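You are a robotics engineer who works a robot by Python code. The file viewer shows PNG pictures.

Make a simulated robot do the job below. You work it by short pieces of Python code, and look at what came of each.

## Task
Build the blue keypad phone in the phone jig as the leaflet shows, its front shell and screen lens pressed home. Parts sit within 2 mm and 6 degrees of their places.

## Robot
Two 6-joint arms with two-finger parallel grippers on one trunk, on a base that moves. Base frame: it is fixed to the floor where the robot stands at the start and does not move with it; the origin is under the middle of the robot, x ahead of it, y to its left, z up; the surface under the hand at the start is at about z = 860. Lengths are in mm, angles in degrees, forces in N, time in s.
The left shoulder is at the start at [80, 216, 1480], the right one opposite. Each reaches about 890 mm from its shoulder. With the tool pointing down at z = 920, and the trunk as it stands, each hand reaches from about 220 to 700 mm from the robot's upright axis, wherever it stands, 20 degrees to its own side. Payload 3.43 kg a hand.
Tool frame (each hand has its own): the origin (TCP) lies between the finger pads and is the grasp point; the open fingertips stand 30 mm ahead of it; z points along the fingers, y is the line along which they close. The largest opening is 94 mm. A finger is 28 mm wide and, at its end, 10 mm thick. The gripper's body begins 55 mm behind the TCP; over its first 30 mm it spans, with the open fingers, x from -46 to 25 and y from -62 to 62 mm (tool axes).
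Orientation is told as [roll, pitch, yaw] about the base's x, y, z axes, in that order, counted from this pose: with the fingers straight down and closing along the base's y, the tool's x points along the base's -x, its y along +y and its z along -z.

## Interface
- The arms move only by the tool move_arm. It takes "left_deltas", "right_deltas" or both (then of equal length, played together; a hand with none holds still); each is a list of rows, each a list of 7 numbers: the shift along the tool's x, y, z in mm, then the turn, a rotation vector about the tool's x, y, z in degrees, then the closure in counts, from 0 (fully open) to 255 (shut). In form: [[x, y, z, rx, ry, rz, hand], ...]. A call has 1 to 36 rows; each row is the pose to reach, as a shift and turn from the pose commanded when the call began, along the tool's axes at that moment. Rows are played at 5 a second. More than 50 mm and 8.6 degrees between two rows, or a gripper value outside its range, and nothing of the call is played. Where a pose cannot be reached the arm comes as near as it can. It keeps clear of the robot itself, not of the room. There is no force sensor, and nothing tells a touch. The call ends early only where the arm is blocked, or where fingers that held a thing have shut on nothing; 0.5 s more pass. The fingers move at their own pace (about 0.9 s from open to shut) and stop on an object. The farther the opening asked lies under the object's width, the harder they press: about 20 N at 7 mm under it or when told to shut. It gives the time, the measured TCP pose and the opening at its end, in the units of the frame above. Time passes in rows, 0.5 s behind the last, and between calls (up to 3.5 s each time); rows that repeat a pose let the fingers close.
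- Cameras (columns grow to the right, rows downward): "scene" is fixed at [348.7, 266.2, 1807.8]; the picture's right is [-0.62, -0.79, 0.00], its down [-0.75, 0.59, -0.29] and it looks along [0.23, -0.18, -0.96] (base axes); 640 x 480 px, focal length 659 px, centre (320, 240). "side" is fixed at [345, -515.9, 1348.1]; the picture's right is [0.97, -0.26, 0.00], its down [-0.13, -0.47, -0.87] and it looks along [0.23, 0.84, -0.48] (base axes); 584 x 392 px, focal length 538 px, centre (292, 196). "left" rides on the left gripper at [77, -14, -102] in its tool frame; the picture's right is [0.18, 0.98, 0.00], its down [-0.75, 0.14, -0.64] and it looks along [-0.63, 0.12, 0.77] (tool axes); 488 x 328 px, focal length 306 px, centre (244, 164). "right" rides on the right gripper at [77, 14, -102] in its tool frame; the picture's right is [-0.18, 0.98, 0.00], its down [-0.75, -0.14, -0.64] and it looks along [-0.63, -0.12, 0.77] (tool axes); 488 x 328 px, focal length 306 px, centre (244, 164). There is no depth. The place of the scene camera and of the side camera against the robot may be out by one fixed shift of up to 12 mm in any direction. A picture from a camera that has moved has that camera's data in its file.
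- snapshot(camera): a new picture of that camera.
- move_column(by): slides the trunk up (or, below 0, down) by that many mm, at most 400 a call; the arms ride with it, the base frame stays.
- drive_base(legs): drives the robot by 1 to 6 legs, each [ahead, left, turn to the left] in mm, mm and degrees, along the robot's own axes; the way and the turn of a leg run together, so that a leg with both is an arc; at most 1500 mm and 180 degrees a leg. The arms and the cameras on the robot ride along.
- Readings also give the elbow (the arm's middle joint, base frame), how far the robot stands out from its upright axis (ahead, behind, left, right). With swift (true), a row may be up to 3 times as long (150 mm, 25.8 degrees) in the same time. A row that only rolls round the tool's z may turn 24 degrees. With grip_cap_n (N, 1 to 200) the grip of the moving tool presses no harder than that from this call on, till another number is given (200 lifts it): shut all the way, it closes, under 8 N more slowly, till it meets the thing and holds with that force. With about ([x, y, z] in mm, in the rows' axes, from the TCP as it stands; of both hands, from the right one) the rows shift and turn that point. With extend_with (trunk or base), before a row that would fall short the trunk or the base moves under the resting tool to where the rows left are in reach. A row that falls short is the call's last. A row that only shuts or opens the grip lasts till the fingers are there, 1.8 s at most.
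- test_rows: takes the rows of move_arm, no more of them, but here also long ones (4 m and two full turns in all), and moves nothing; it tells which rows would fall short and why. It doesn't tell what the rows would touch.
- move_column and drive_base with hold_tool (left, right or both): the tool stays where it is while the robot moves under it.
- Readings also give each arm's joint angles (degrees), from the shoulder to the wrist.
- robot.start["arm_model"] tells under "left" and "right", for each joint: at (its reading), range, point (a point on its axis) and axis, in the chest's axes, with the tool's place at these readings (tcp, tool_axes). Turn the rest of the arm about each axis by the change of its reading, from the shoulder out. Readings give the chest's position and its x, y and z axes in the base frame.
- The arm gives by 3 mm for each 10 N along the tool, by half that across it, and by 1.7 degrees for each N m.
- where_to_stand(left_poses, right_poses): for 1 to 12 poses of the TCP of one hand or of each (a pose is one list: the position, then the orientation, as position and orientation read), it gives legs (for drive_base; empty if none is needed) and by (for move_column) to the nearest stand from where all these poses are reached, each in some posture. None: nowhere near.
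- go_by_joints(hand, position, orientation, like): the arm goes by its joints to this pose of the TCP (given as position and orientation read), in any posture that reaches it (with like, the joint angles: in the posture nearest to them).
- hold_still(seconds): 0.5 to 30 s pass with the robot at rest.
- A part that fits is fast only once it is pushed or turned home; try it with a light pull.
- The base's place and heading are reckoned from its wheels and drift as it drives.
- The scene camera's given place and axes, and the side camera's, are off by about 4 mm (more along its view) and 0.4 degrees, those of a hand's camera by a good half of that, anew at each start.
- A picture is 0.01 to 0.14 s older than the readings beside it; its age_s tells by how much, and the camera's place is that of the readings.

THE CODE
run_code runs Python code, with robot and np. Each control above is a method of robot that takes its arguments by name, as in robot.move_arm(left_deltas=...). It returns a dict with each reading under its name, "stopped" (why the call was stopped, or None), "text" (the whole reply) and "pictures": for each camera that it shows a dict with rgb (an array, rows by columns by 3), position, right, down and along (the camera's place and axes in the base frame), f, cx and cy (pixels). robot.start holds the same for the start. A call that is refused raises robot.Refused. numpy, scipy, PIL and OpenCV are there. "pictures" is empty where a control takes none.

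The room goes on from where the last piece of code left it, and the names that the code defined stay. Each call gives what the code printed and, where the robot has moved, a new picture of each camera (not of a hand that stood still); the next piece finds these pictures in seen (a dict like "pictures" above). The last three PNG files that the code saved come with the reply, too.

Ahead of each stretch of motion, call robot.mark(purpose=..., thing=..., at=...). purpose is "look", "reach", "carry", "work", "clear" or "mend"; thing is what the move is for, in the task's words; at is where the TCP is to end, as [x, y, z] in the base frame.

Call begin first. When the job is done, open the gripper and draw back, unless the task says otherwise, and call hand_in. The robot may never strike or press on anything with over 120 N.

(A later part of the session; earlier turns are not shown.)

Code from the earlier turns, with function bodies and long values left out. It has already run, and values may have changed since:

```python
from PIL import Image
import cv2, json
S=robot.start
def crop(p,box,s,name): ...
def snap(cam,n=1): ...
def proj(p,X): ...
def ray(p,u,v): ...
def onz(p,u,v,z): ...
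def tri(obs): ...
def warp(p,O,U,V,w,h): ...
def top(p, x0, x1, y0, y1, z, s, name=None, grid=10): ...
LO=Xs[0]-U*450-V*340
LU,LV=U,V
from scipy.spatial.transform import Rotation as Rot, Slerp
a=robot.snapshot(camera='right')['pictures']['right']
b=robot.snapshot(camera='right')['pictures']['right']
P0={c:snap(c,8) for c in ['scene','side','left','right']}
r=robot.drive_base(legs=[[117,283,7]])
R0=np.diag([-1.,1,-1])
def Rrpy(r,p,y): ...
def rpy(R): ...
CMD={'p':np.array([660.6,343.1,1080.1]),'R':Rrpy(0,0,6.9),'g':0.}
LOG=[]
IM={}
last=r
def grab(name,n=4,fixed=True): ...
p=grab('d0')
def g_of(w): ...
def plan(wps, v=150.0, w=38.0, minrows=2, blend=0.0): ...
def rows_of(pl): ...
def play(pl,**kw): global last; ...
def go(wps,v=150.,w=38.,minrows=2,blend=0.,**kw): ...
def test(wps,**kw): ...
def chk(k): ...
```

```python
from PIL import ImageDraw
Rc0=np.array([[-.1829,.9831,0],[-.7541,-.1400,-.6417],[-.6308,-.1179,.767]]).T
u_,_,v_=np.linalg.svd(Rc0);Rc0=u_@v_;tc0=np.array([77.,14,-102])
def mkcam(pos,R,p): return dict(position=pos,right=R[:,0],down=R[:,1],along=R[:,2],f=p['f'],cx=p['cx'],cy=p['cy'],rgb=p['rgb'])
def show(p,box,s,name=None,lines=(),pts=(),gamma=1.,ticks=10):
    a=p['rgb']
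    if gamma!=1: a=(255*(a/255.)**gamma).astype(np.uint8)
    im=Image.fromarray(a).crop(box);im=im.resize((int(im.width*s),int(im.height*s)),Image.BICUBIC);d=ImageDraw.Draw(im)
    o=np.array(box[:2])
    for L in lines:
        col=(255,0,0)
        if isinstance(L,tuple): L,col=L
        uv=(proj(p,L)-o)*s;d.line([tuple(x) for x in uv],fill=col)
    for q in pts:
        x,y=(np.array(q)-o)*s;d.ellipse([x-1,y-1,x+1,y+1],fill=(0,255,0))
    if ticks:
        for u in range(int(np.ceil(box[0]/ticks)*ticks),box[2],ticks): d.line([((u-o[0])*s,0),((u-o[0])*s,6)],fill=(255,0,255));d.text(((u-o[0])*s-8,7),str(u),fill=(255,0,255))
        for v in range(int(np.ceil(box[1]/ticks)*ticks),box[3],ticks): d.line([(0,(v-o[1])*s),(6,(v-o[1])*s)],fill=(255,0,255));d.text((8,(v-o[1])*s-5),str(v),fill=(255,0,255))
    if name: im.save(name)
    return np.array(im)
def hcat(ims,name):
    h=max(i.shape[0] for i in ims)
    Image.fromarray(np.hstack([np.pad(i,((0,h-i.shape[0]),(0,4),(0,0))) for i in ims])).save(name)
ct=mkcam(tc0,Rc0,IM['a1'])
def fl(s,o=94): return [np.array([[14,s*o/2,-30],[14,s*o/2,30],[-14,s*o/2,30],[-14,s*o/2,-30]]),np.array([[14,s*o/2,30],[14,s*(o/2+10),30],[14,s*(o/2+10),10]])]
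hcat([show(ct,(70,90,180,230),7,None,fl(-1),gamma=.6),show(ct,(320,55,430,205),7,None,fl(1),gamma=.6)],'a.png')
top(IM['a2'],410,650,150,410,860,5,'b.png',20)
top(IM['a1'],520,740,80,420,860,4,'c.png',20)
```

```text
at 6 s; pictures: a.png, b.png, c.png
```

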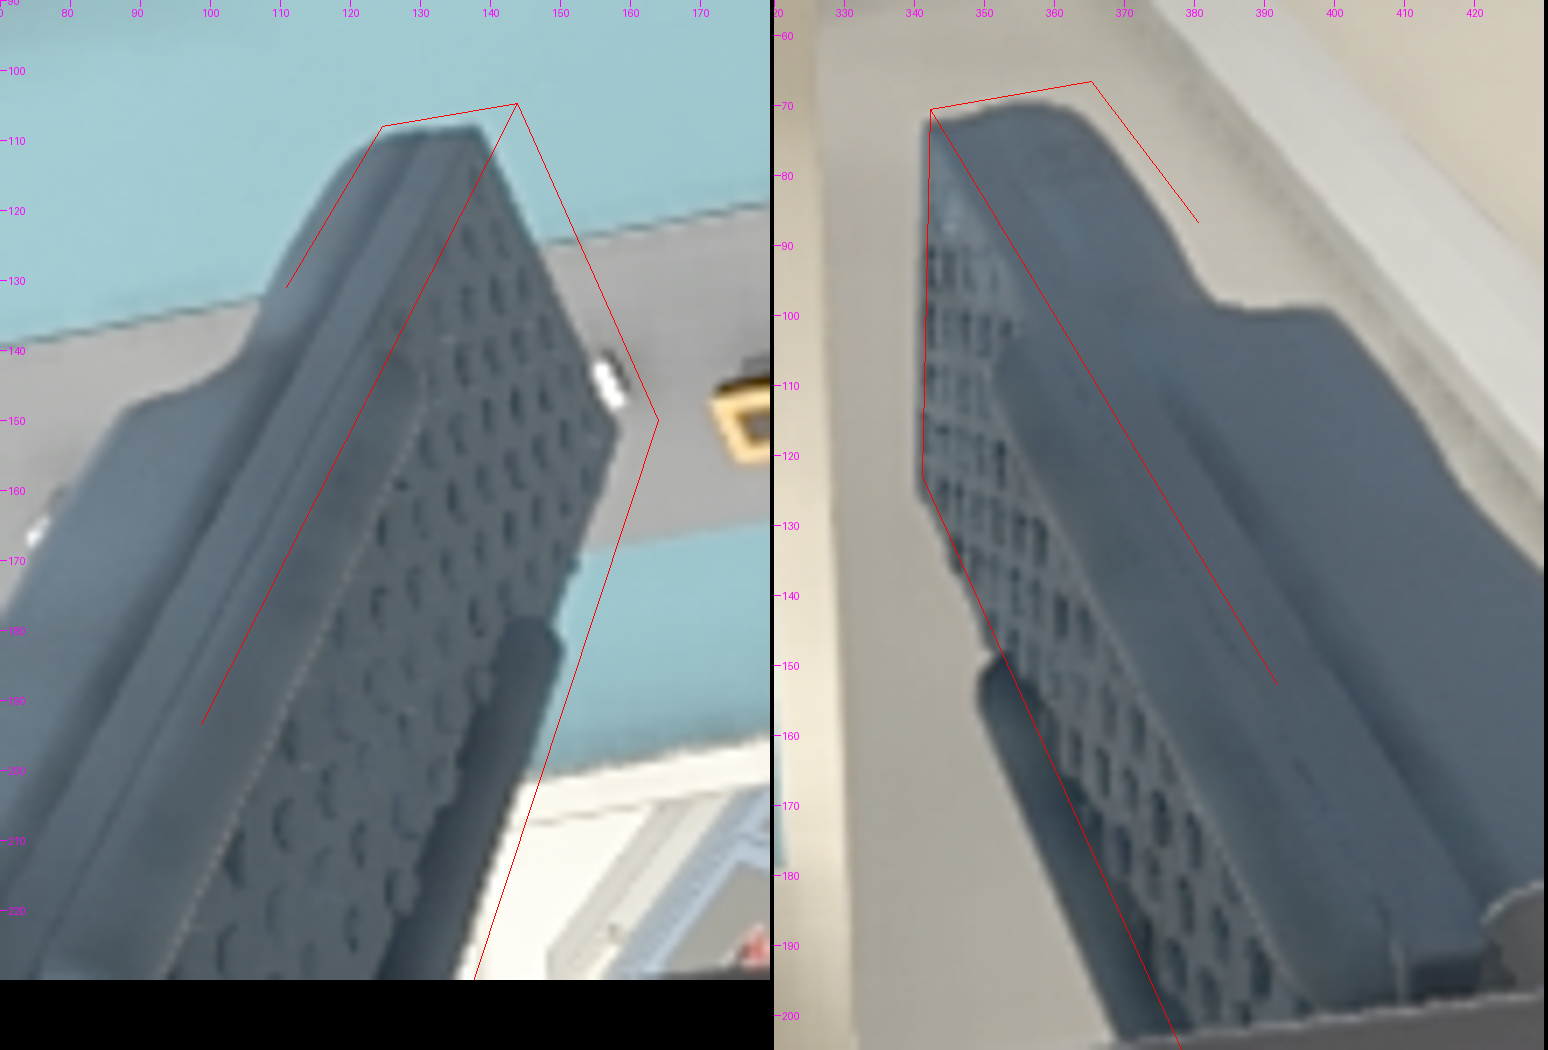

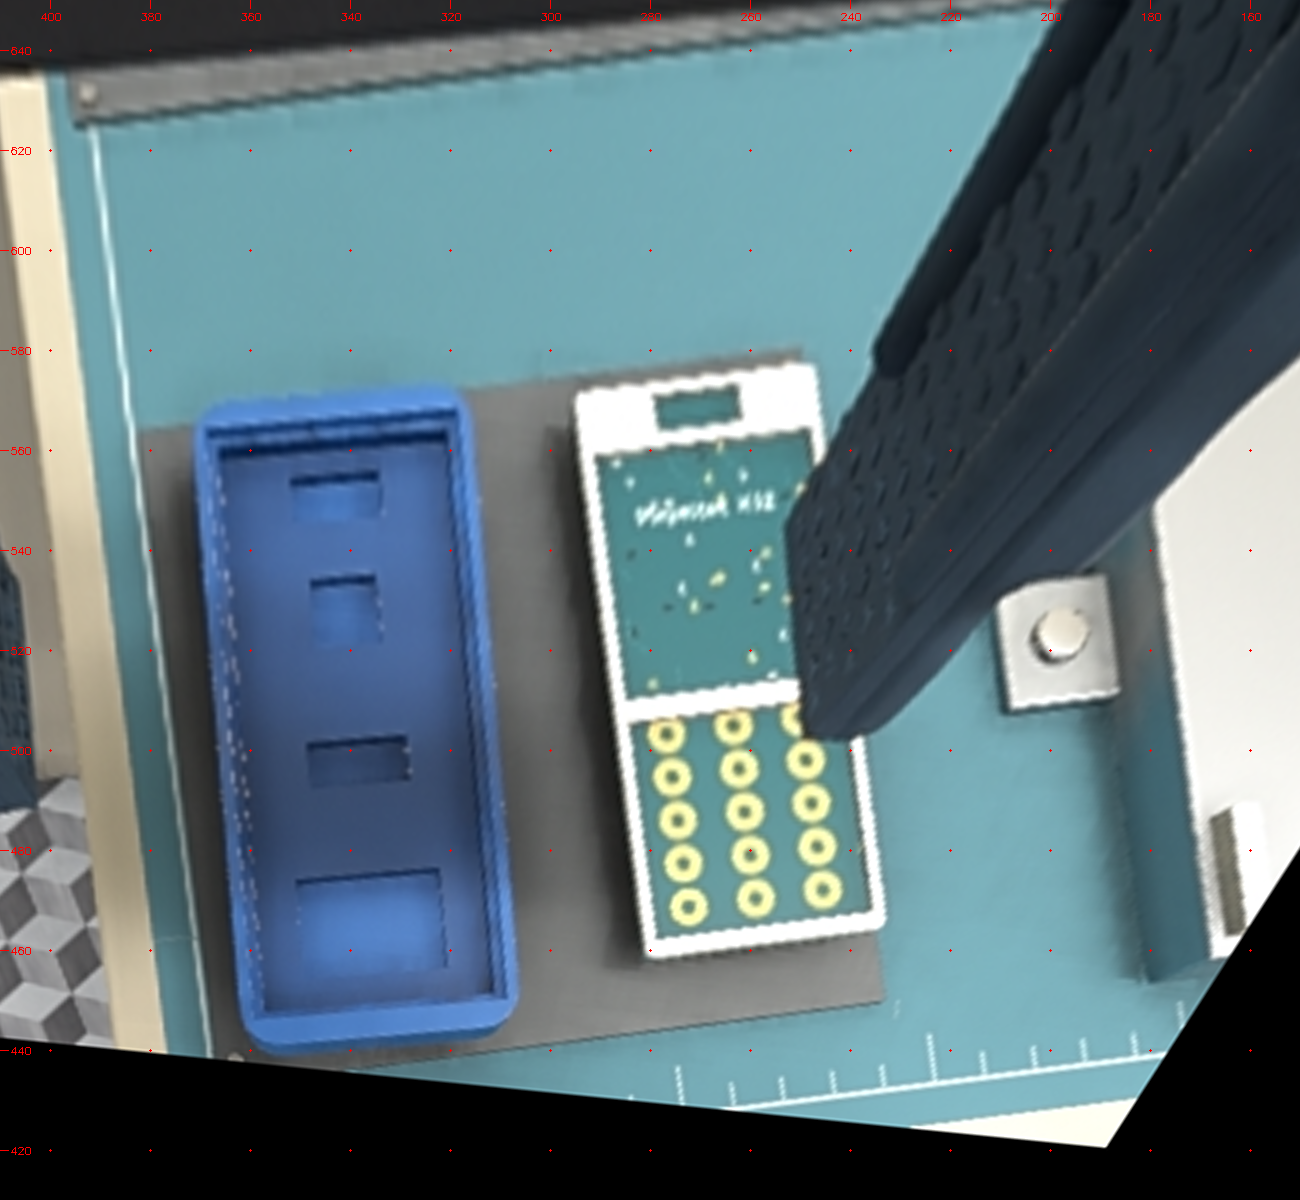

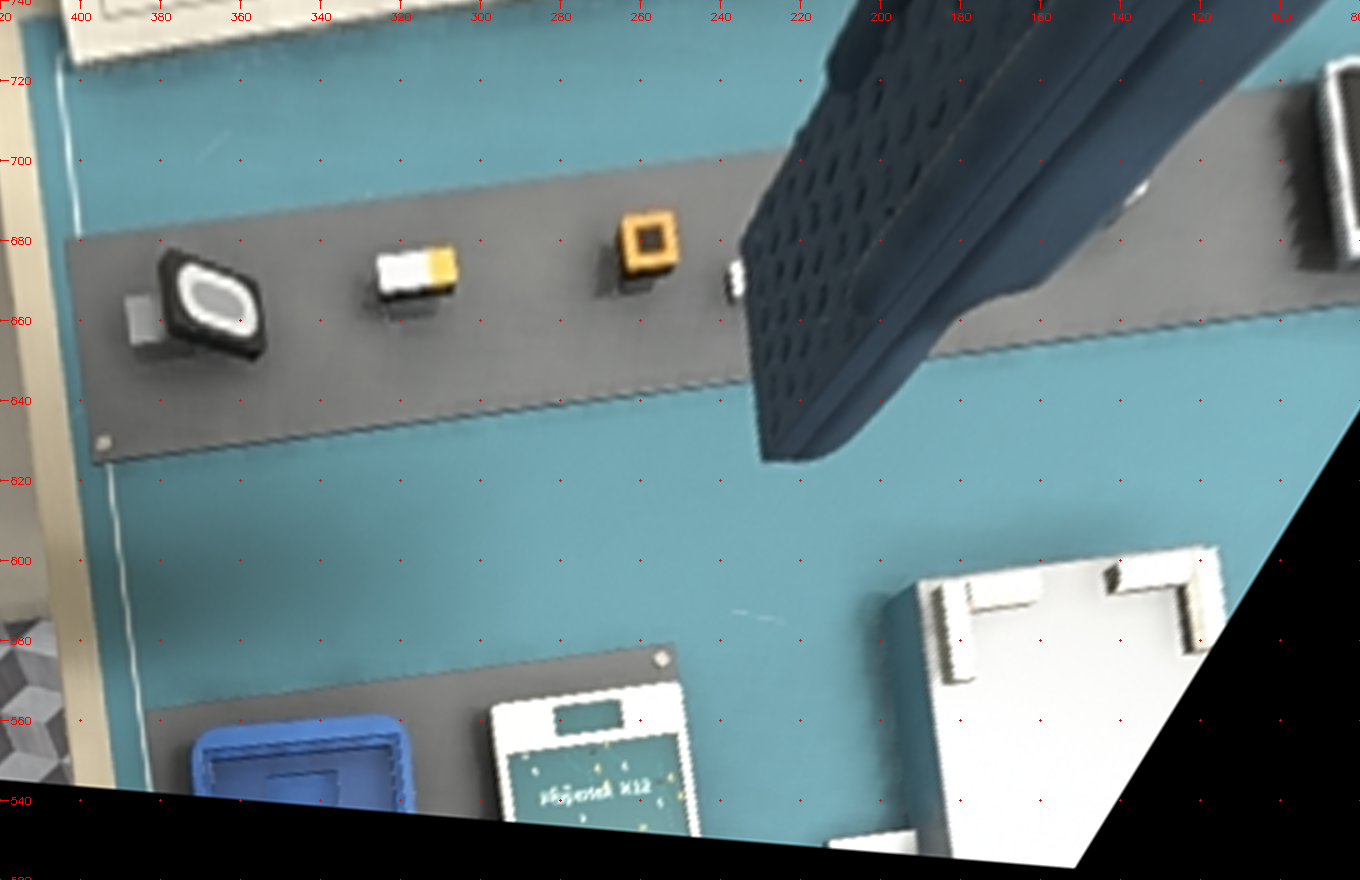

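```python
from scipy.ndimage import map_coordinates, gaussian_filter1d
PV={};PP={}
def par(n,v,s): PV[n]=float(v);PP[n]=(float(v),float(s))
def par6(n,st,sr,v=(0,)*6):
    st=np.broadcast_to(st,3);sr=np.broadcast_to(sr,3)
    for i,a in enumerate(['x','y','z','rx','ry','rz']): par(n+'.'+a,v[i],(st[i] if i<3 else sr[i-3]))
def n6(n): return [n+'.'+a for a in ['x','y','z','rx','ry','rz']]
def eul(a,b,c):
    a,b,c=np.radians([a,b,c]);ca,sa,cb,sb,cc,sc_=np.cos(a),np.sin(a),np.cos(b),np.sin(b),np.cos(c),np.sin(c)
    return np.array([[cc*cb,cc*sb*sa-sc_*ca,cc*sb*ca+sc_*sa],[sc_*cb,sc_*sb*sa+cc*ca,sc_*sb*ca-cc*sa],[-sb,cb*sa,cb*ca]])
def get6(P,n): return np.array([P[n+'.x'],P[n+'.y'],P[n+'.z']]),eul(P[n+'.rx'],P[n+'.ry'],P[n+'.rz'])
PARENT={}
def frame(P,n):
    if n is None: return np.zeros(3),np.eye(3)
    if n.startswith('@'):   # upright tool frame at the fingertips, for a picture
        p=IM[n[1:]];t,R=get6(P,'i_'+n[1:]);R=R@p['cR'];return p['cp']+t+R[:,2]*30,R@R0
    t0,R0_=frame(P,PARENT[n]);t,R=get6(P,n);return t0+R0_@t,R0_@R
def newframe(n,parent,v,st,sr): PARENT[n]=parent;par6(n,st,sr,v)
def cam(k,P=PV):
    p=IM[k]
    if p['cam']=='right' and 'cp' in p:
        if 'i_'+k+'.x' not in PV: par6('i_'+k,.35,.08)
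        t,R=get6(P,'i_'+k);R=R@p['cR'];t=t+p['cp'];dt,dR=get6(P,'mount')
        c=mkcam(t+R@(tc0+dt),R@dR@Rc0,p)
    else:
        t,R=get6(P,'c_'+p['cam']);Rm=np.array([p['right'],p['down'],p['along']]).T
        c=mkcam(p['position']+t,R@Rm,p)
    c['f']=p['f']*(1+P['f_'+p['cam']]/100);c['k1']=P['k_'+p['cam']]/100
    return c
def proj(p,X):
    d=np.asarray(X,float)-p['position'];z=d@p['along'];x=(d@p['right'])/z;y=(d@p['down'])/z
    k=1+p.get('k1',0)*np.minimum(x*x+y*y,1.5)
    return np.stack([p['cx']+p['f']*x*k,p['cy']+p['f']*y*k],-1)
def und(p,uv):
    q=(np.asarray(uv,float)-[p['cx'],p['cy']])/p['f'];x=q
    for _ in range(4): x=q/(1+p.get('k1',0)*(x*x).sum(-1,keepdims=True))
    return x
def ray(p,u,v):
    x=und(p,[u,v]);d=p['along']+p['right']*x[0]+p['down']*x[1];return d/np.linalg.norm(d)
par6('mount',2,.3);par6('c_scene',8,.5);par6('c_side',8,.5);par6('c_left',4,.4);par6('c_right',4,.4)
for c in ['right','left','scene','side']: par('f_'+c,0,.3);par('k_'+c,0,1)
IM['s_left']=P0['left'];IM['s_right']=P0['right']
newframe('T',None,[527,157,860,0,0,7.3],[1e-3,1e-3,5],[.15,.15,2])
def W(fr,X,P=PV): t,R=frame(P,fr);return np.asarray(X,float)@R.T+t
def Wi(fr,X,P=PV): t,R=frame(P,fr);return (np.asarray(X,float)-t)@R
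def ftop(k,fr,x0,x1,y0,y1,z,s,name=None,grid=10,lines=(),gamma=1.,stretch=False):
    t,R=frame(PV,fr);c=cam(k)
    cl=dict(c,position=R.T@(c['position']-t),right=R.T@c['right'],down=R.T@c['down'],along=R.T@c['along'])
    if gamma!=1: cl['rgb']=(255*(cl['rgb']/255.)**gamma).astype(np.uint8)
    if stretch:
        a=cl['rgb'].astype(float).mean(2);cl['rgb']=np.repeat(np.clip((a-stretch[0])/(stretch[1]-stretch[0])*255,0,255).astype(np.uint8)[...,None],3,2)
    im=top(cl,x0,x1,y0,y1,z,s,None,grid)
    for L in lines:
        col=(255,0,0)
        if isinstance(L,tuple): L,col=L
        L=Wi(fr,L);C=cl['position'];L=C+(L-C)*((z-C[2])/(L[:,2]-C[2]))[:,None]
        q=np.stack([(y1-L[:,1])*s-.5,(x1-L[:,0])*s-.5],1)
        cv2.polylines(im,[np.round(q*16).astype(np.int32)],False,col,1,cv2.LINE_AA,4)
    if name: Image.fromarray(im).save(name)
    return im
ftop('s_scene','T',-110,240,-240,260,0,2.9,'a.png',20)
ftop('d0_side','T',-110,240,-240,260,0,2.9,'b.png',20)
show(cam('a2'),(190,0,310,180),7,'c.png',gamma=.8);
```

```text
at 6 s; pictures: a.png, b.png, c.png
```

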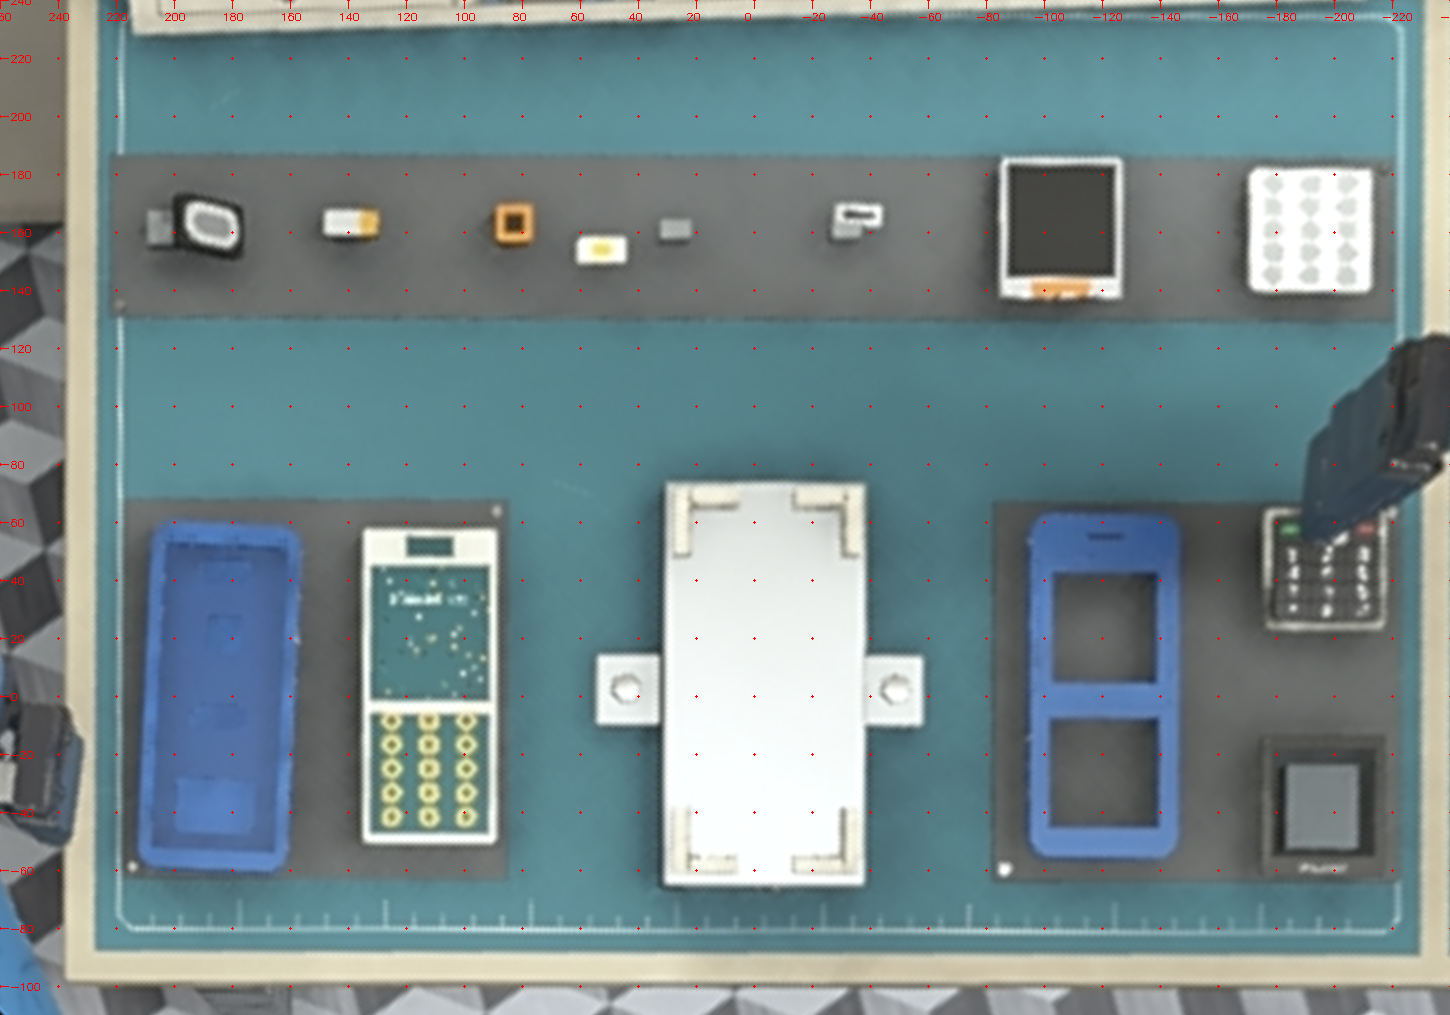

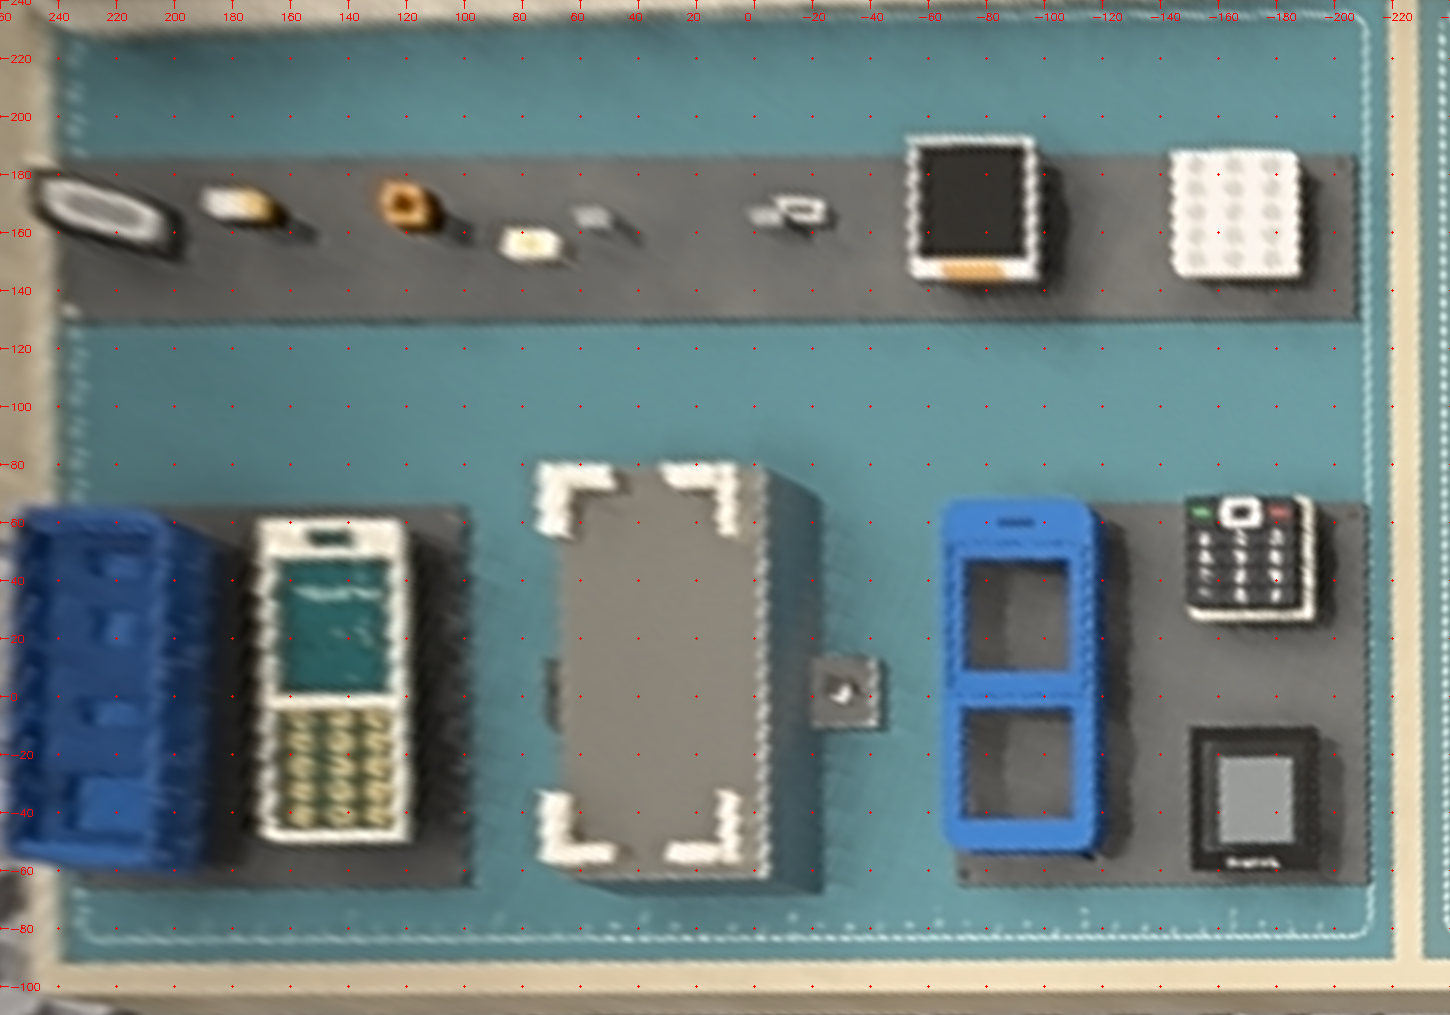

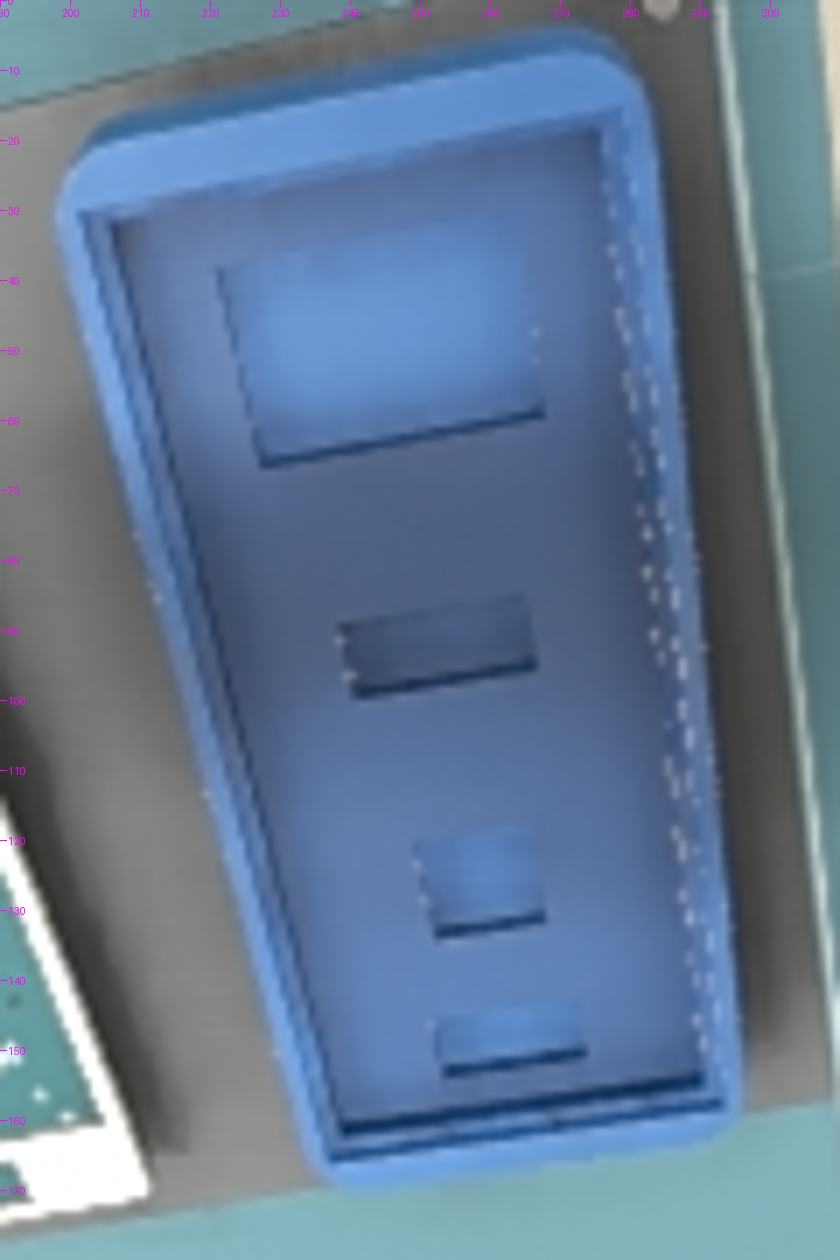

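```python
class Rec(dict):
    def __init__(s): s.u=set()
    def __getitem__(s,k): v=PV[k];s.u.add(k);return v
_cc={}
def ev(e,P):
    if not isinstance(e,str): return e
    if e not in _cc: _cc[e]=compile(e,'e','eval')
    return eval(_cc[e],{},P)
ED={};OBS={}
LUM=(.33,.34,.33);TEAL=(-1,.5,.5);BLUE=(-.5,-.5,1);RED=(1,0,0)
def edge(n,fr,ax,c,z,lo,hi,sg=1,ch=LUM,pol=0,zlo=None,kind='step'):
    # ax: the constant axis; sg: outward side; pol +1: inside is higher in ch
    ED[n]=dict(fr=fr,ax=ax,c=c,z=z,lo=lo,hi=hi,sg=sg,ch=ch,pol=pol,zlo=zlo,kind=kind)
def rect(n,fr,cx,cy,hx,hy,z,m=1.5,ch=LUM,pol=0,zlo=None):
    for s,t in [(-1,'-'),(1,'+')]:
        edge(n+'x'+t,fr,0,f'({cx}){t}({hx})',z,f'({cy})-({hy})+{m}',f'({cy})+({hy})-{m}',s,ch,pol,zlo)
        edge(n+'y'+t,fr,1,f'({cy}){t}({hy})',z,f'({cx})-({hx})+{m}',f'({cx})+({hx})-{m}',s,ch,pol,zlo)
    return E4(n)
def E4(n): return [n+s for s in ['x-','x+','y-','y+']]
def point(n,fr,x,y,z): ED[n]=dict(fr=fr,xyz=(x,y,z),kind='pt')
def ends(n,P,C=None,fr=None):
    e=ED[n];t,R=frame(P,fr or e['fr'])
    if e['kind']=='pt': return (t+R@np.array([ev(a,P) for a in e['xyz']]))[None]
    c=ev(e['c'],P);z=e['z']
    if e['zlo'] is not None and C is not None and ((C-t)@R[:,e['ax']]-c)*e['sg']>0: z=e['zlo']
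    X=np.zeros((2,3));X[:,e['ax']]=c;X[:,1-e['ax']]=[ev(e['lo'],PV),ev(e['hi'],PV)];X[:,2]=ev(z,P)
    return X@R.T+t
def gboxes(o):
    B=[]
    for s in(-1,1):
        B+=[((-14,14),(s*(o/2+.5),s*(o/2+11)),(-55,30)),((-14.5,14.5),(s*(o/2-1),s*(o/2+19)),(-55,12)),((-15,15),(s*(o/2),s*(o/2+24)),(-55,-15))]
    B+=[((-46,25),(-80,80),(-90,-54))]
    return B
def gmask(k,dil=2):
    p=IM[k];m=np.zeros(p['rgb'].shape[:2],np.uint8);c=cam(k)
    if p['cam'] in('right','left') and 'cp' not in p:
        o=94;R=R0;t=np.array(S[p['cam']+'_position']);c=p
    elif 'cp' not in p: o=94;R=R0;t=np.array(S['right_position'])
    elif p['cam']=='right': t,R=frame(PV,'@'+k);R=R@R0;t=t-30*R[:,2];o=p['open']
    else: t,R,o=p['cp'],p['cR'],p['open']
    B=gboxes(o)
    if p['cam'] in('scene','side'): B+=[((-50,95),(-50,50),(-260,-85))]
    for b in B:
        X=np.array([[x,y,z] for x in b[0] for y in b[1] for z in b[2]])@R.T+t
        cv2.fillConvexPoly(m,cv2.convexHull(np.clip(proj(c,X)-.5,-3000,3000).round().astype(np.int32)),1)
    return cv2.dilate(m,np.ones((2*dil+1,)*2,np.uint8))
def detect(k,names,Wd=3.,L=10,thr=5,fr=None,mask=None,sig=.5):
    c=cam(k);img=IM[k]['rgb'].astype(np.float32);m=gmask(k,1)
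    if mask is not None: m=m|mask
    H,Wi_=m.shape
    for n in names:
        e=ED[n];OBS.pop((k,n),None);AB=ends(n,PV,c['position'],fr)
        X=AB[0]+np.linspace(0,1,1500)[:,None]*(AB[1]-AB[0]);X=X[(X-c['position'])@c['along']>20]
        uv=proj(c,X);ok=(uv[:,0]>3)&(uv[:,0]<Wi_-3)&(uv[:,1]>3)&(uv[:,1]<H-3);X=X[ok];uv=uv[ok]
        if len(uv)<3: continue
        s=np.r_[0,np.cumsum(np.linalg.norm(np.diff(uv,axis=0),axis=1))]
        if s[-1]<2.5: continue
        ss=np.arange(0,s[-1],.5);q=np.stack([np.interp(ss,s,uv[:,i]) for i in(0,1)],1)
        d=(uv[-1]-uv[0]);d/=np.linalg.norm(d);nn=np.array([-d[1],d[0]])
        out=frame(PV,fr or e['fr'])[1][:,e['ax']]*e['sg'];mid=X[len(X)//2]
        if (proj(c,mid+out)-proj(c,mid))@nn<0: nn=-nn
        tt=np.arange(-Wd-3,Wd+3.01,.125);G=(q[:,None]+tt[None,:,None]*nn-.5).astype(np.float32)
        pr=cv2.remap(img,G[...,0],G[...,1],cv2.INTER_CUBIC,borderMode=cv2.BORDER_REPLICATE)@np.array(e['ch'])
        bad=cv2.remap(m,G[...,0],G[...,1],cv2.INTER_NEAREST,borderValue=1)[:,np.abs(tt)<=2].any(1)
        idx=np.where(~bad)[0];pts=[]
        for run in np.split(idx,np.where(np.diff(idx)>1)[0]+1):
            if len(run)<5: continue
            for ck in np.array_split(run,max(1,int(round(len(run)/2/L)))):
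                f=pr[ck].mean(0)
                if e['kind']=='step':
                    g=-gaussian_filter1d(f,sig*8,order=1)*8;g=g*e['pol'] if e['pol'] else np.abs(g)
                else: g=(gaussian_filter1d(f,5)-gaussian_filter1d(f,12))*e['pol']*2
                w=np.where(np.abs(tt)<=Wd)[0];i=w[np.argmax(g[w])]
                if i in(w[0],w[-1]) or g[i]<thr: continue
                t_=tt[i]+.125*.5*(g[i-1]-g[i+1])/(g[i-1]-2*g[i]+g[i+1])
                pts.append(q[ck].mean(0)+t_*nn)
        if pts: OBS[(k,n)]=dict(uv=np.array(pts),fr=fr,s=.3)
def obs_pt(k,n,u,v,s=.7,fr=None): OBS[(k,n)]=dict(uv=np.array([[u,v]],float),fr=fr,s=s)
def resid(c,X,o):
    if len(X)==1: return (proj(c,X)-o['uv']).ravel()
    n=np.cross(X[0]-c['position'],X[1]-c['position']);a,b,d=n@c['right'],n@c['down'],n@c['along']
    x=und(c,o['uv']);return (x[:,0]*a+x[:,1]*b+d)/np.hypot(a,b)*c['f']
SD={}
def solve(free=None,ims=None,it=5,fix=(),edges=None,verbose=True):
    keys=[kk for kk in OBS if (ims is None or kk[0] in ims) and (edges is None or kk[1] in edges)]
    ks=sorted({k for k,_ in keys});cd={};ed={}
    for k in ks: cam(k);r=Rec();cam(k,r);cd[k]=r.u
    for kk in keys: r=Rec();ends(kk[1],r,cam(kk[0])['position'],OBS[kk]['fr']);ed[kk]=r.u
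    allp=set().union(*cd.values(),*ed.values())
    mt=lambda n,L:any(n==f or n.startswith(f+'.') or (f.endswith('*') and n.startswith(f[:-1])) for f in L)
    fr=sorted(n for n in allp if (free is None or mt(n,free)) and not mt(n,fix) and PP[n][1]>2e-3);ix={n:i for i,n in enumerate(fr)}
    h=1e-4
    for _ in range(it):
        Hh=np.diag([1/PP[n][1]**2 for n in fr]);g=np.array([(PV[n]-PP[n][0])/PP[n][1]**2 for n in fr]);allr=[]
        C={k:cam(k) for k in ks};Cp={}
        for k in ks:
            for n in cd[k]:
                if n in ix: PV[n]+=h;Cp[k,n]=cam(k);PV[n]-=h
        for kk in keys:
            k,e=kk;o=OBS[kk];c=C[k];X=ends(e,PV,c['position'],o['fr']);r0=resid(c,X,o);o['r']=r0;allr+=list(r0)
            ns=[n for n in cd[k]|ed[kk] if n in ix]
            if not ns: continue
            J=np.zeros((len(r0),len(ns)))
            for j,n in enumerate(ns):
                X2=X
                if n in ed[kk]: PV[n]+=h;X2=ends(e,PV,c['position'],o['fr']);PV[n]-=h
                J[:,j]=(resid(Cp.get((k,n),c),X2,o)-r0)/h
            s=o['s'];w=1/s**2/(1+(r0/(2*s))**2)**(.5 if _<it-3 else 1)*min(1,4/len(r0))
            I=[ix[n] for n in ns];Hh[np.ix_(I,I)]+=J.T@(J*w[:,None]);g[I]+=J.T@(w*r0)
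        Ci=np.linalg.inv(Hh);d=-Ci@g
        for n,x in zip(fr,d): PV[n]+=x
    for n,x in zip(fr,np.sqrt(np.diag(Ci))): SD[n]=x
    allr=np.abs(allr)
    if verbose: print('n',len(allr),'med',np.median(allr).round(3),'p90',np.percentile(allr,90).round(2),'step',np.abs(d).max().round(3))
def pv(*L):
    for f in L:
        ns=[n for n in PV if n==f or n.startswith(f+'.') or (f.endswith('*') and n.startswith(f[:-1]))]
        print(f+':',' '.join(f"{n[len(f):] if n.startswith(f+'.') else n}={PV[n]:.2f}"+(f"({SD[n]:.2f})" if n in SD else '') for n in ns))
def over(k,box,s,name=None,extra=(),fr=None,gamma=1.,only=None):
    c=cam(k);L=[];pts=[]
    def ln(AB):
        X=AB[0]+np.linspace(0,1,40)[:,None]*(AB[-1]-AB[0]);return X[(X-c['position'])@c['along']>30]
    for (kk,n),o in OBS.items():
        if kk==k and (only is None or n in only): L.append(ln(ends(n,PV,c['position'],o['fr'])));pts+=list(o['uv'])
    for n in extra: L.append((ln(ends(n,PV,c['position'],fr)),(255,255,0)) if isinstance(n,str) else (n,(255,255,0)))
    return show(c,box,s,name,L,pts,gamma,ticks=10 if s>4 else 20)
for n,v in dict(Ax0=130.5,Ax1=186.5,Ay0=-221,Ay1=222,Bx0=-62.5,Bx1=68,By0=85,By1=218,Cx0=-63.5,Cx1=67,Cy0=-222,Cy1=-82.5,Mx0=-88,My0=-230,My1=227,Lx0=-80.5,Lx1=235,Ly0=-222.5,Ly1=219,tk0=177,tkd=50.2).items(): par(n,v,5)
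par('trz',.8,.4);par('matz',-.5,.5)
for t in 'ABC':
    for i in '01':
        for j in '01': point('p'+t+i+j,'T',t+'x'+i,t+'y'+j,'trz')
edge('Ax-','T',0,'Ax0','trz',-215,215,-1,TEAL,-1,0);edge('Ax+','T',0,'Ax1','trz',-45,215,1,TEAL,-1,0)
edge('Bx-','T',0,'Bx0','trz',88,150,-1,TEAL,-1,0);edge('Bx+','T',0,'Bx1','trz',88,214,1,TEAL,-1,0);edge('By-','T',1,'By0','trz',-60,65,-1,TEAL,-1,0)
edge('Cx-','T',0,'Cx0','trz',-165,-90,-1,TEAL,-1,0);edge('Cx+','T',0,'Cx1','trz',-170,-85,1,TEAL,-1,0);edge('Cy+','T',1,'Cy1','trz',-58,64,1,TEAL,-1,0)
edge('Mx-','T',0,'Mx0',0,-225,222,-1,RED,-1,'matz');edge('My+','T',1,'My1',0,-85,225,1,RED,-1,'matz');edge('My-','T',1,'My0',0,-85,235,-1,RED,-1,'matz')
edge('Lx-','T',0,'Lx0',0,-215,212,-1,LUM,1,kind='ridge');edge('Ly+','T',1,'Ly1',0,72,126,1,LUM,1,kind='ridge');edge('Ly+2','T',1,'Ly1',0,190,222,1,LUM,1,kind='ridge');edge('Ly-','T',1,'Ly0',0,72,126,-1,LUM,1,kind='ridge');edge('Ly-2','T',1,'Ly0',0,190,226,-1,LUM,1,kind='ridge');edge('Lx+','T',0,'Lx1',0,-215,-120,1,LUM,1,kind='ridge')
for i in range(8): edge(f'tk{i}','T',1,f'tk0-{i}*tkd',0,'Lx0+2','Lx0+9',1,LUM,1,kind='ridge')
STAT=[n for n in ED if ED[n]['kind']!='pt']
def viaT(k,n,x,y): obs_pt(k,n,*proj(IM[k],W('T',[x,y,0])),s=1.)
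def viaW(k,n,x,y): obs_pt(k,n,*proj(IM[k],[x,y,860]),s=1.)
for n,x,y in [('pA01',131,222),('pA11',187,222),('pA00',130,-221),('pB10',68,85),('pB00',-63,85),('pC11',67,-82.5),('pC01',-63.5,-82.5)]: viaT('s_scene',n,x,y)
for n,x,y in [('pA00',129.5,-208),('pA10',186.5,-207.5),('pB10',65.5,98),('pB00',-66,97),('pC01',-65,-70),('pC00',-65,-212),('pA11',186.5,239)]: viaT('d0_side',n,x,y)
for n,x,y in [('pA01',624.5,395.3),('pB10',581,249.7),('pB00',449.7,233.2),('pB11',564.3,382)]: viaW('a2',n,x,y)
for n,x,y in [('pA01',624,397),('pA11',680.3,403.7),('pB10',579,251.5),('pB11',562.5,383)]: viaW('a1',n,x,y)
for n,u,v in [('pA00',277,527),('pA10',338,686),('pC11',773,135),('pC10',182,321)]: obs_pt('s_right',n,180+u/4.5,v/4.5,1.)
for n,u,v in [('pA01',935,988),('pB11',887,772),('pB01',815,62)]: obs_pt('s_left',n,u/5,v/5,1.)
obs_pt('d0','pA11',1337/4.4,116/4.4,1.)
solve(fix=['f_*','k_*'])
IMS=['s_scene','d0_side','s_right','s_left','d0','a1','a2']
for Wd in (4,2,1.5):
    for k in IMS: detect(k,STAT,Wd,L=14,thr=4)
    if Wd==2:
        for kk in [kk for kk in OBS if ED[kk[1]]['kind']=='pt']: del OBS[kk]
    solve(it=6)
pv('T','mount','c_scene','c_side','f_*','k_*','i_d0','i_a1','i_a2','trz','matz','tk*','A*','B*','C*')
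over('a2',(0,0,400,240),3.5,'a.png');over('a1',(0,0,400,240),3.5,'b.png');over('d0_side',(180,150,530,380),4,'c.png');
```

```text
n 60 med 0.147 p90 0.43 step 0.006
n 535 med 0.074 p90 0.39 step 0.182
n 470 med 0.065 p90 0.24 step 0.103
n 468 med 0.067 p90 0.24 step 0.078
T: .x=527.00 .y=157.00 .z=861.91(1.75) .rx=0.05(0.11) .ry=0.01(0.11) .rz=7.09(0.13)
mount: .x=-2.12(1.27) .y=-1.68(1.29) .z=0.07(1.57) .rx=0.08(0.13) .ry=-0.36(0.16) .rz=0.18(0.15)
c_scene: .x=0.46(3.35) .y=0.43(3.44) .z=-3.83(3.50) .rx=0.02(0.19) .ry=0.11(0.20) .rz=-0.02(0.13)
c_side: .x=1.73(2.39) .y=0.83(3.13) .z=-6.91(2.83) .rx=0.15(0.13) .ry=0.29(0.13) .rz=-0.38(0.14)
f_*: f_right=0.12(0.25) f_left=-0.05(0.30) f_scene=0.07(0.28) f_side=0.00(0.27)
k_*: k_right=-0.57(0.34) k_left=-0.46(0.72) k_scene=-0.10(0.88) k_side=0.54(0.88)
i_d0: .x=-0.08(0.32) .y=0.63(0.31) .z=0.19(0.34) .rx=0.07(0.07) .ry=-0.01(0.07) .rz=0.13(0.06)
i_a1: .x=0.38(0.27) .y=-0.71(0.26) .z=-0.08(0.30) .rx=-0.06(0.07) .ry=-0.05(0.07) .rz=-0.13(0.06)
i_a2: .x=-0.24(0.31) .y=0.04(0.29) .z=-0.12(0.30) .rx=-0.01(0.07) .ry=0.05(0.07) .rz=-0.00(0.06)
trz: trz=0.18(0.25)
matz: matz=-0.02(0.31)
tk*: tk0=177.68(1.31) tkd=49.98(0.15)
A*: Ax0=126.19(1.30) Ax1=182.44(1.35) Ay0=-216.61(1.51) Ay1=222.39(1.25)
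B*: Bx0=-65.42(1.21) Bx1=64.49(1.25) By0=85.80(1.28) By1=216.82(1.25)
C*: Cx0=-65.51(1.22) Cx1=64.88(1.25) Cy0=-220.11(1.63) Cy1=-80.26(1.38)
at 6 s; pictures: a.png, b.png, c.png
```

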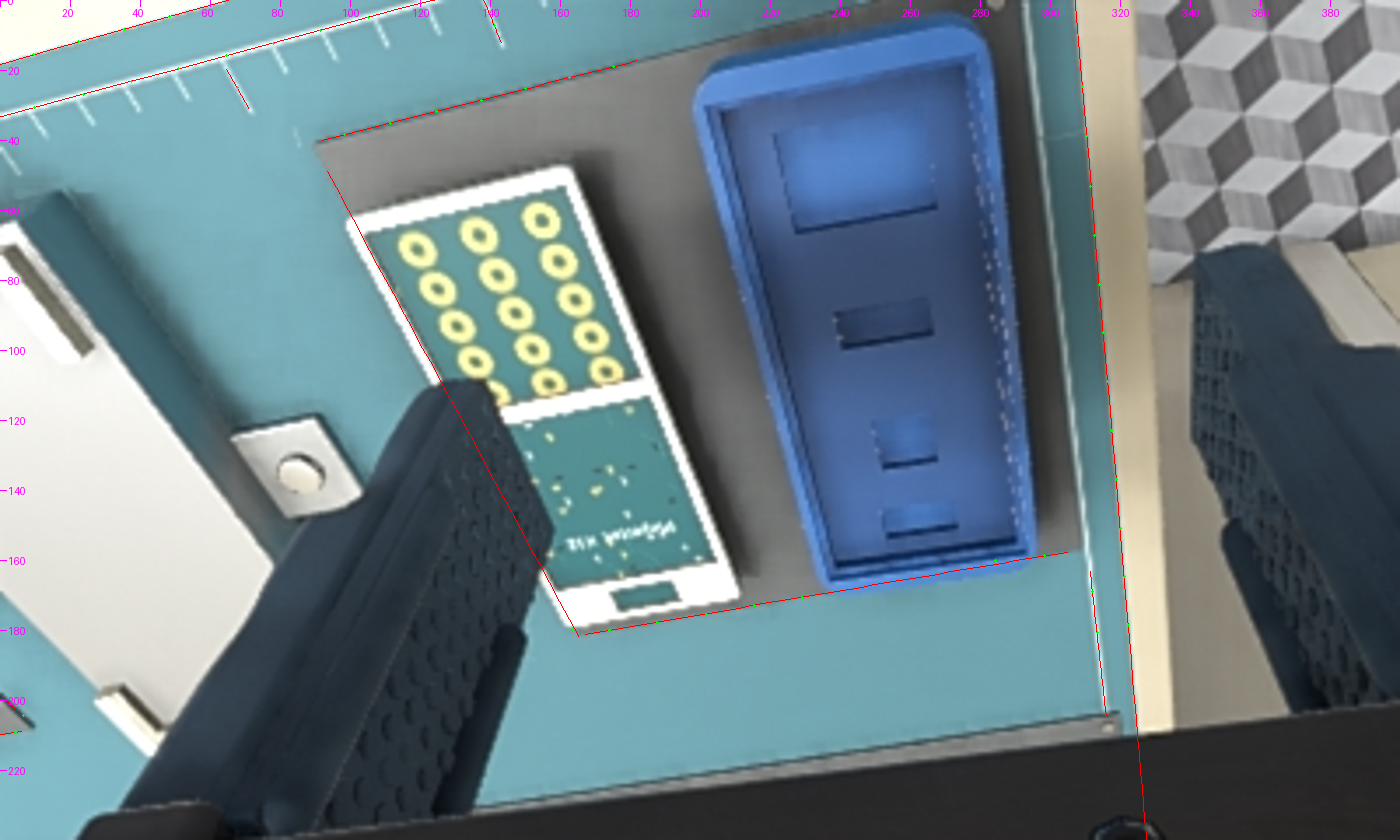

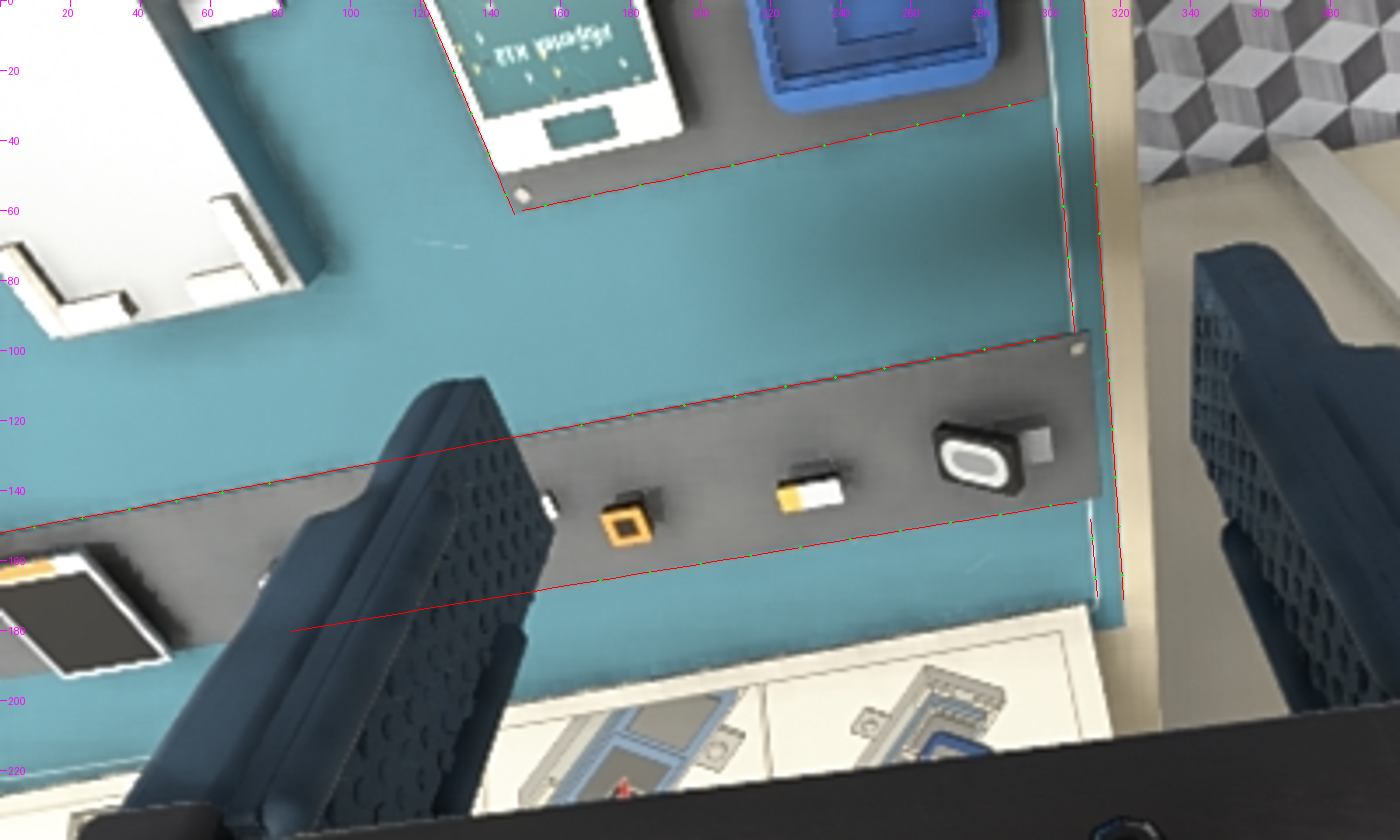

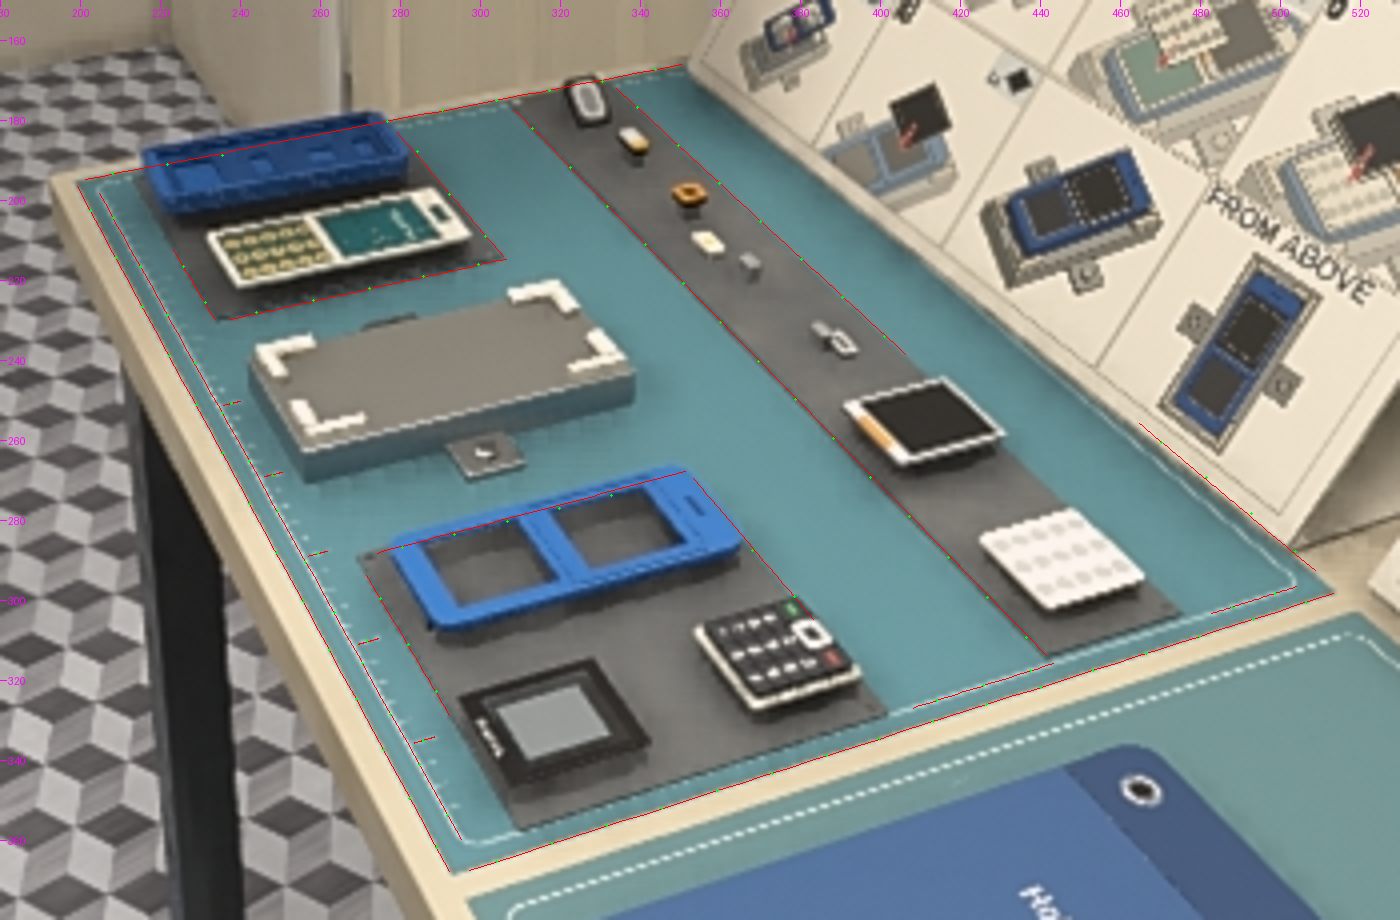

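```python
PP['tkd']=(50,.03)
for c in ['right','left','scene','side']: PP['f_'+c]=(0,.15);PP['k_'+c]=(0,.5)
for kk in [('d0_side','Cy+'),('d0_side','My+'),('a1','By-'),('a2','By-')]: OBS.pop(kk,None)
PP['T.z']=(860.5,1.5);PP['trz']=(.4,.3)
for a in ['x','y','z']: PP['i_d0.'+a]=(0,.7)
for a in ['rx','ry','rz']: PP['i_d0.'+a]=(0,.15)
par('fdy',0,1);par('fhw',14,.3);par('fx0',0,.2);par('fz0',0,.001)
def fing(k,uv,s=.6):
    o=IM[k]['open']
    for (sy,sx),q in zip([(-1,-1),(-1,1),(1,-1),(1,1)],uv):
        if q is None: continue
        n=f'fg{k}{sy}{sx}';point(n,'@'+k,f'fx0+{sx}*fhw',f'{sy}*({o}/2+fdy)','fz0');obs_pt(k,n,*q,s)
fing('a1',[(138.2,107.7),(158.5,151.5),(341.3,72.3),(340.5,125.5)])
solve(it=6);pv('T','mount','f*','k_*','i_d0','i_a1','i_a2')
print([OBS[kk]['r'].round(2) for kk in OBS if kk[1].startswith('fg')])
hcat([ftop(k,'T',-70,65,150,220,14,4.2) for k in ['s_scene','d0_side','s_left','a1','a2']],'a.png')
hcat([ftop(k,'T',-75,75,-45,45,16,3.6) for k in ['s_scene','d0_side','s_right','a1','a2']],'b.png')
hcat([show(cam('d0_side'),(205,165,305,235),8),show(cam('d0_side'),(240,210,345,280),8)],'c.png')
```

```text
n 455 med 0.057 p90 0.22 step 0.057
T: .x=527.00 .y=157.00 .z=859.36(0.96) .rx=0.02(0.11) .ry=0.01(0.12) .rz=7.37(0.12)
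mount: .x=0.36(0.69) .y=1.86(0.46) .z=2.17(0.98) .rx=0.12(0.13) .ry=-0.28(0.17) .rz=-0.04(0.13)
f*: f_right=0.03(0.14) f_left=-0.01(0.15) f_scene=0.01(0.15) f_side=-0.00(0.15) fdy=0.91(0.36) fhw=13.90(0.17) fx0=0.06(0.20) fz0=0.00
k_*: k_right=-0.24(0.31) k_left=-0.15(0.45) k_scene=0.06(0.49) k_side=0.28(0.49)
i_d0: .x=-0.20(0.52) .y=1.43(0.52) .z=0.71(0.63) .rx=0.09(0.11) .ry=-0.06(0.13) .rz=0.22(0.09)
i_a1: .x=0.46(0.29) .y=-0.46(0.28) .z=0.04(0.33) .rx=-0.03(0.07) .ry=-0.06(0.07) .rz=-0.08(0.06)
i_a2: .x=-0.23(0.29) .y=-0.12(0.29) .z=-0.12(0.32) .rx=-0.01(0.07) .ry=0.05(0.07) .rz=0.01(0.06)
[array([-0.04, -0.59]), array([0.4 , 0.51]), array([0.18, 0.22]), array([-0.1 , -0.78])]
at 6 s; pictures: a.png, b.png, c.png
```

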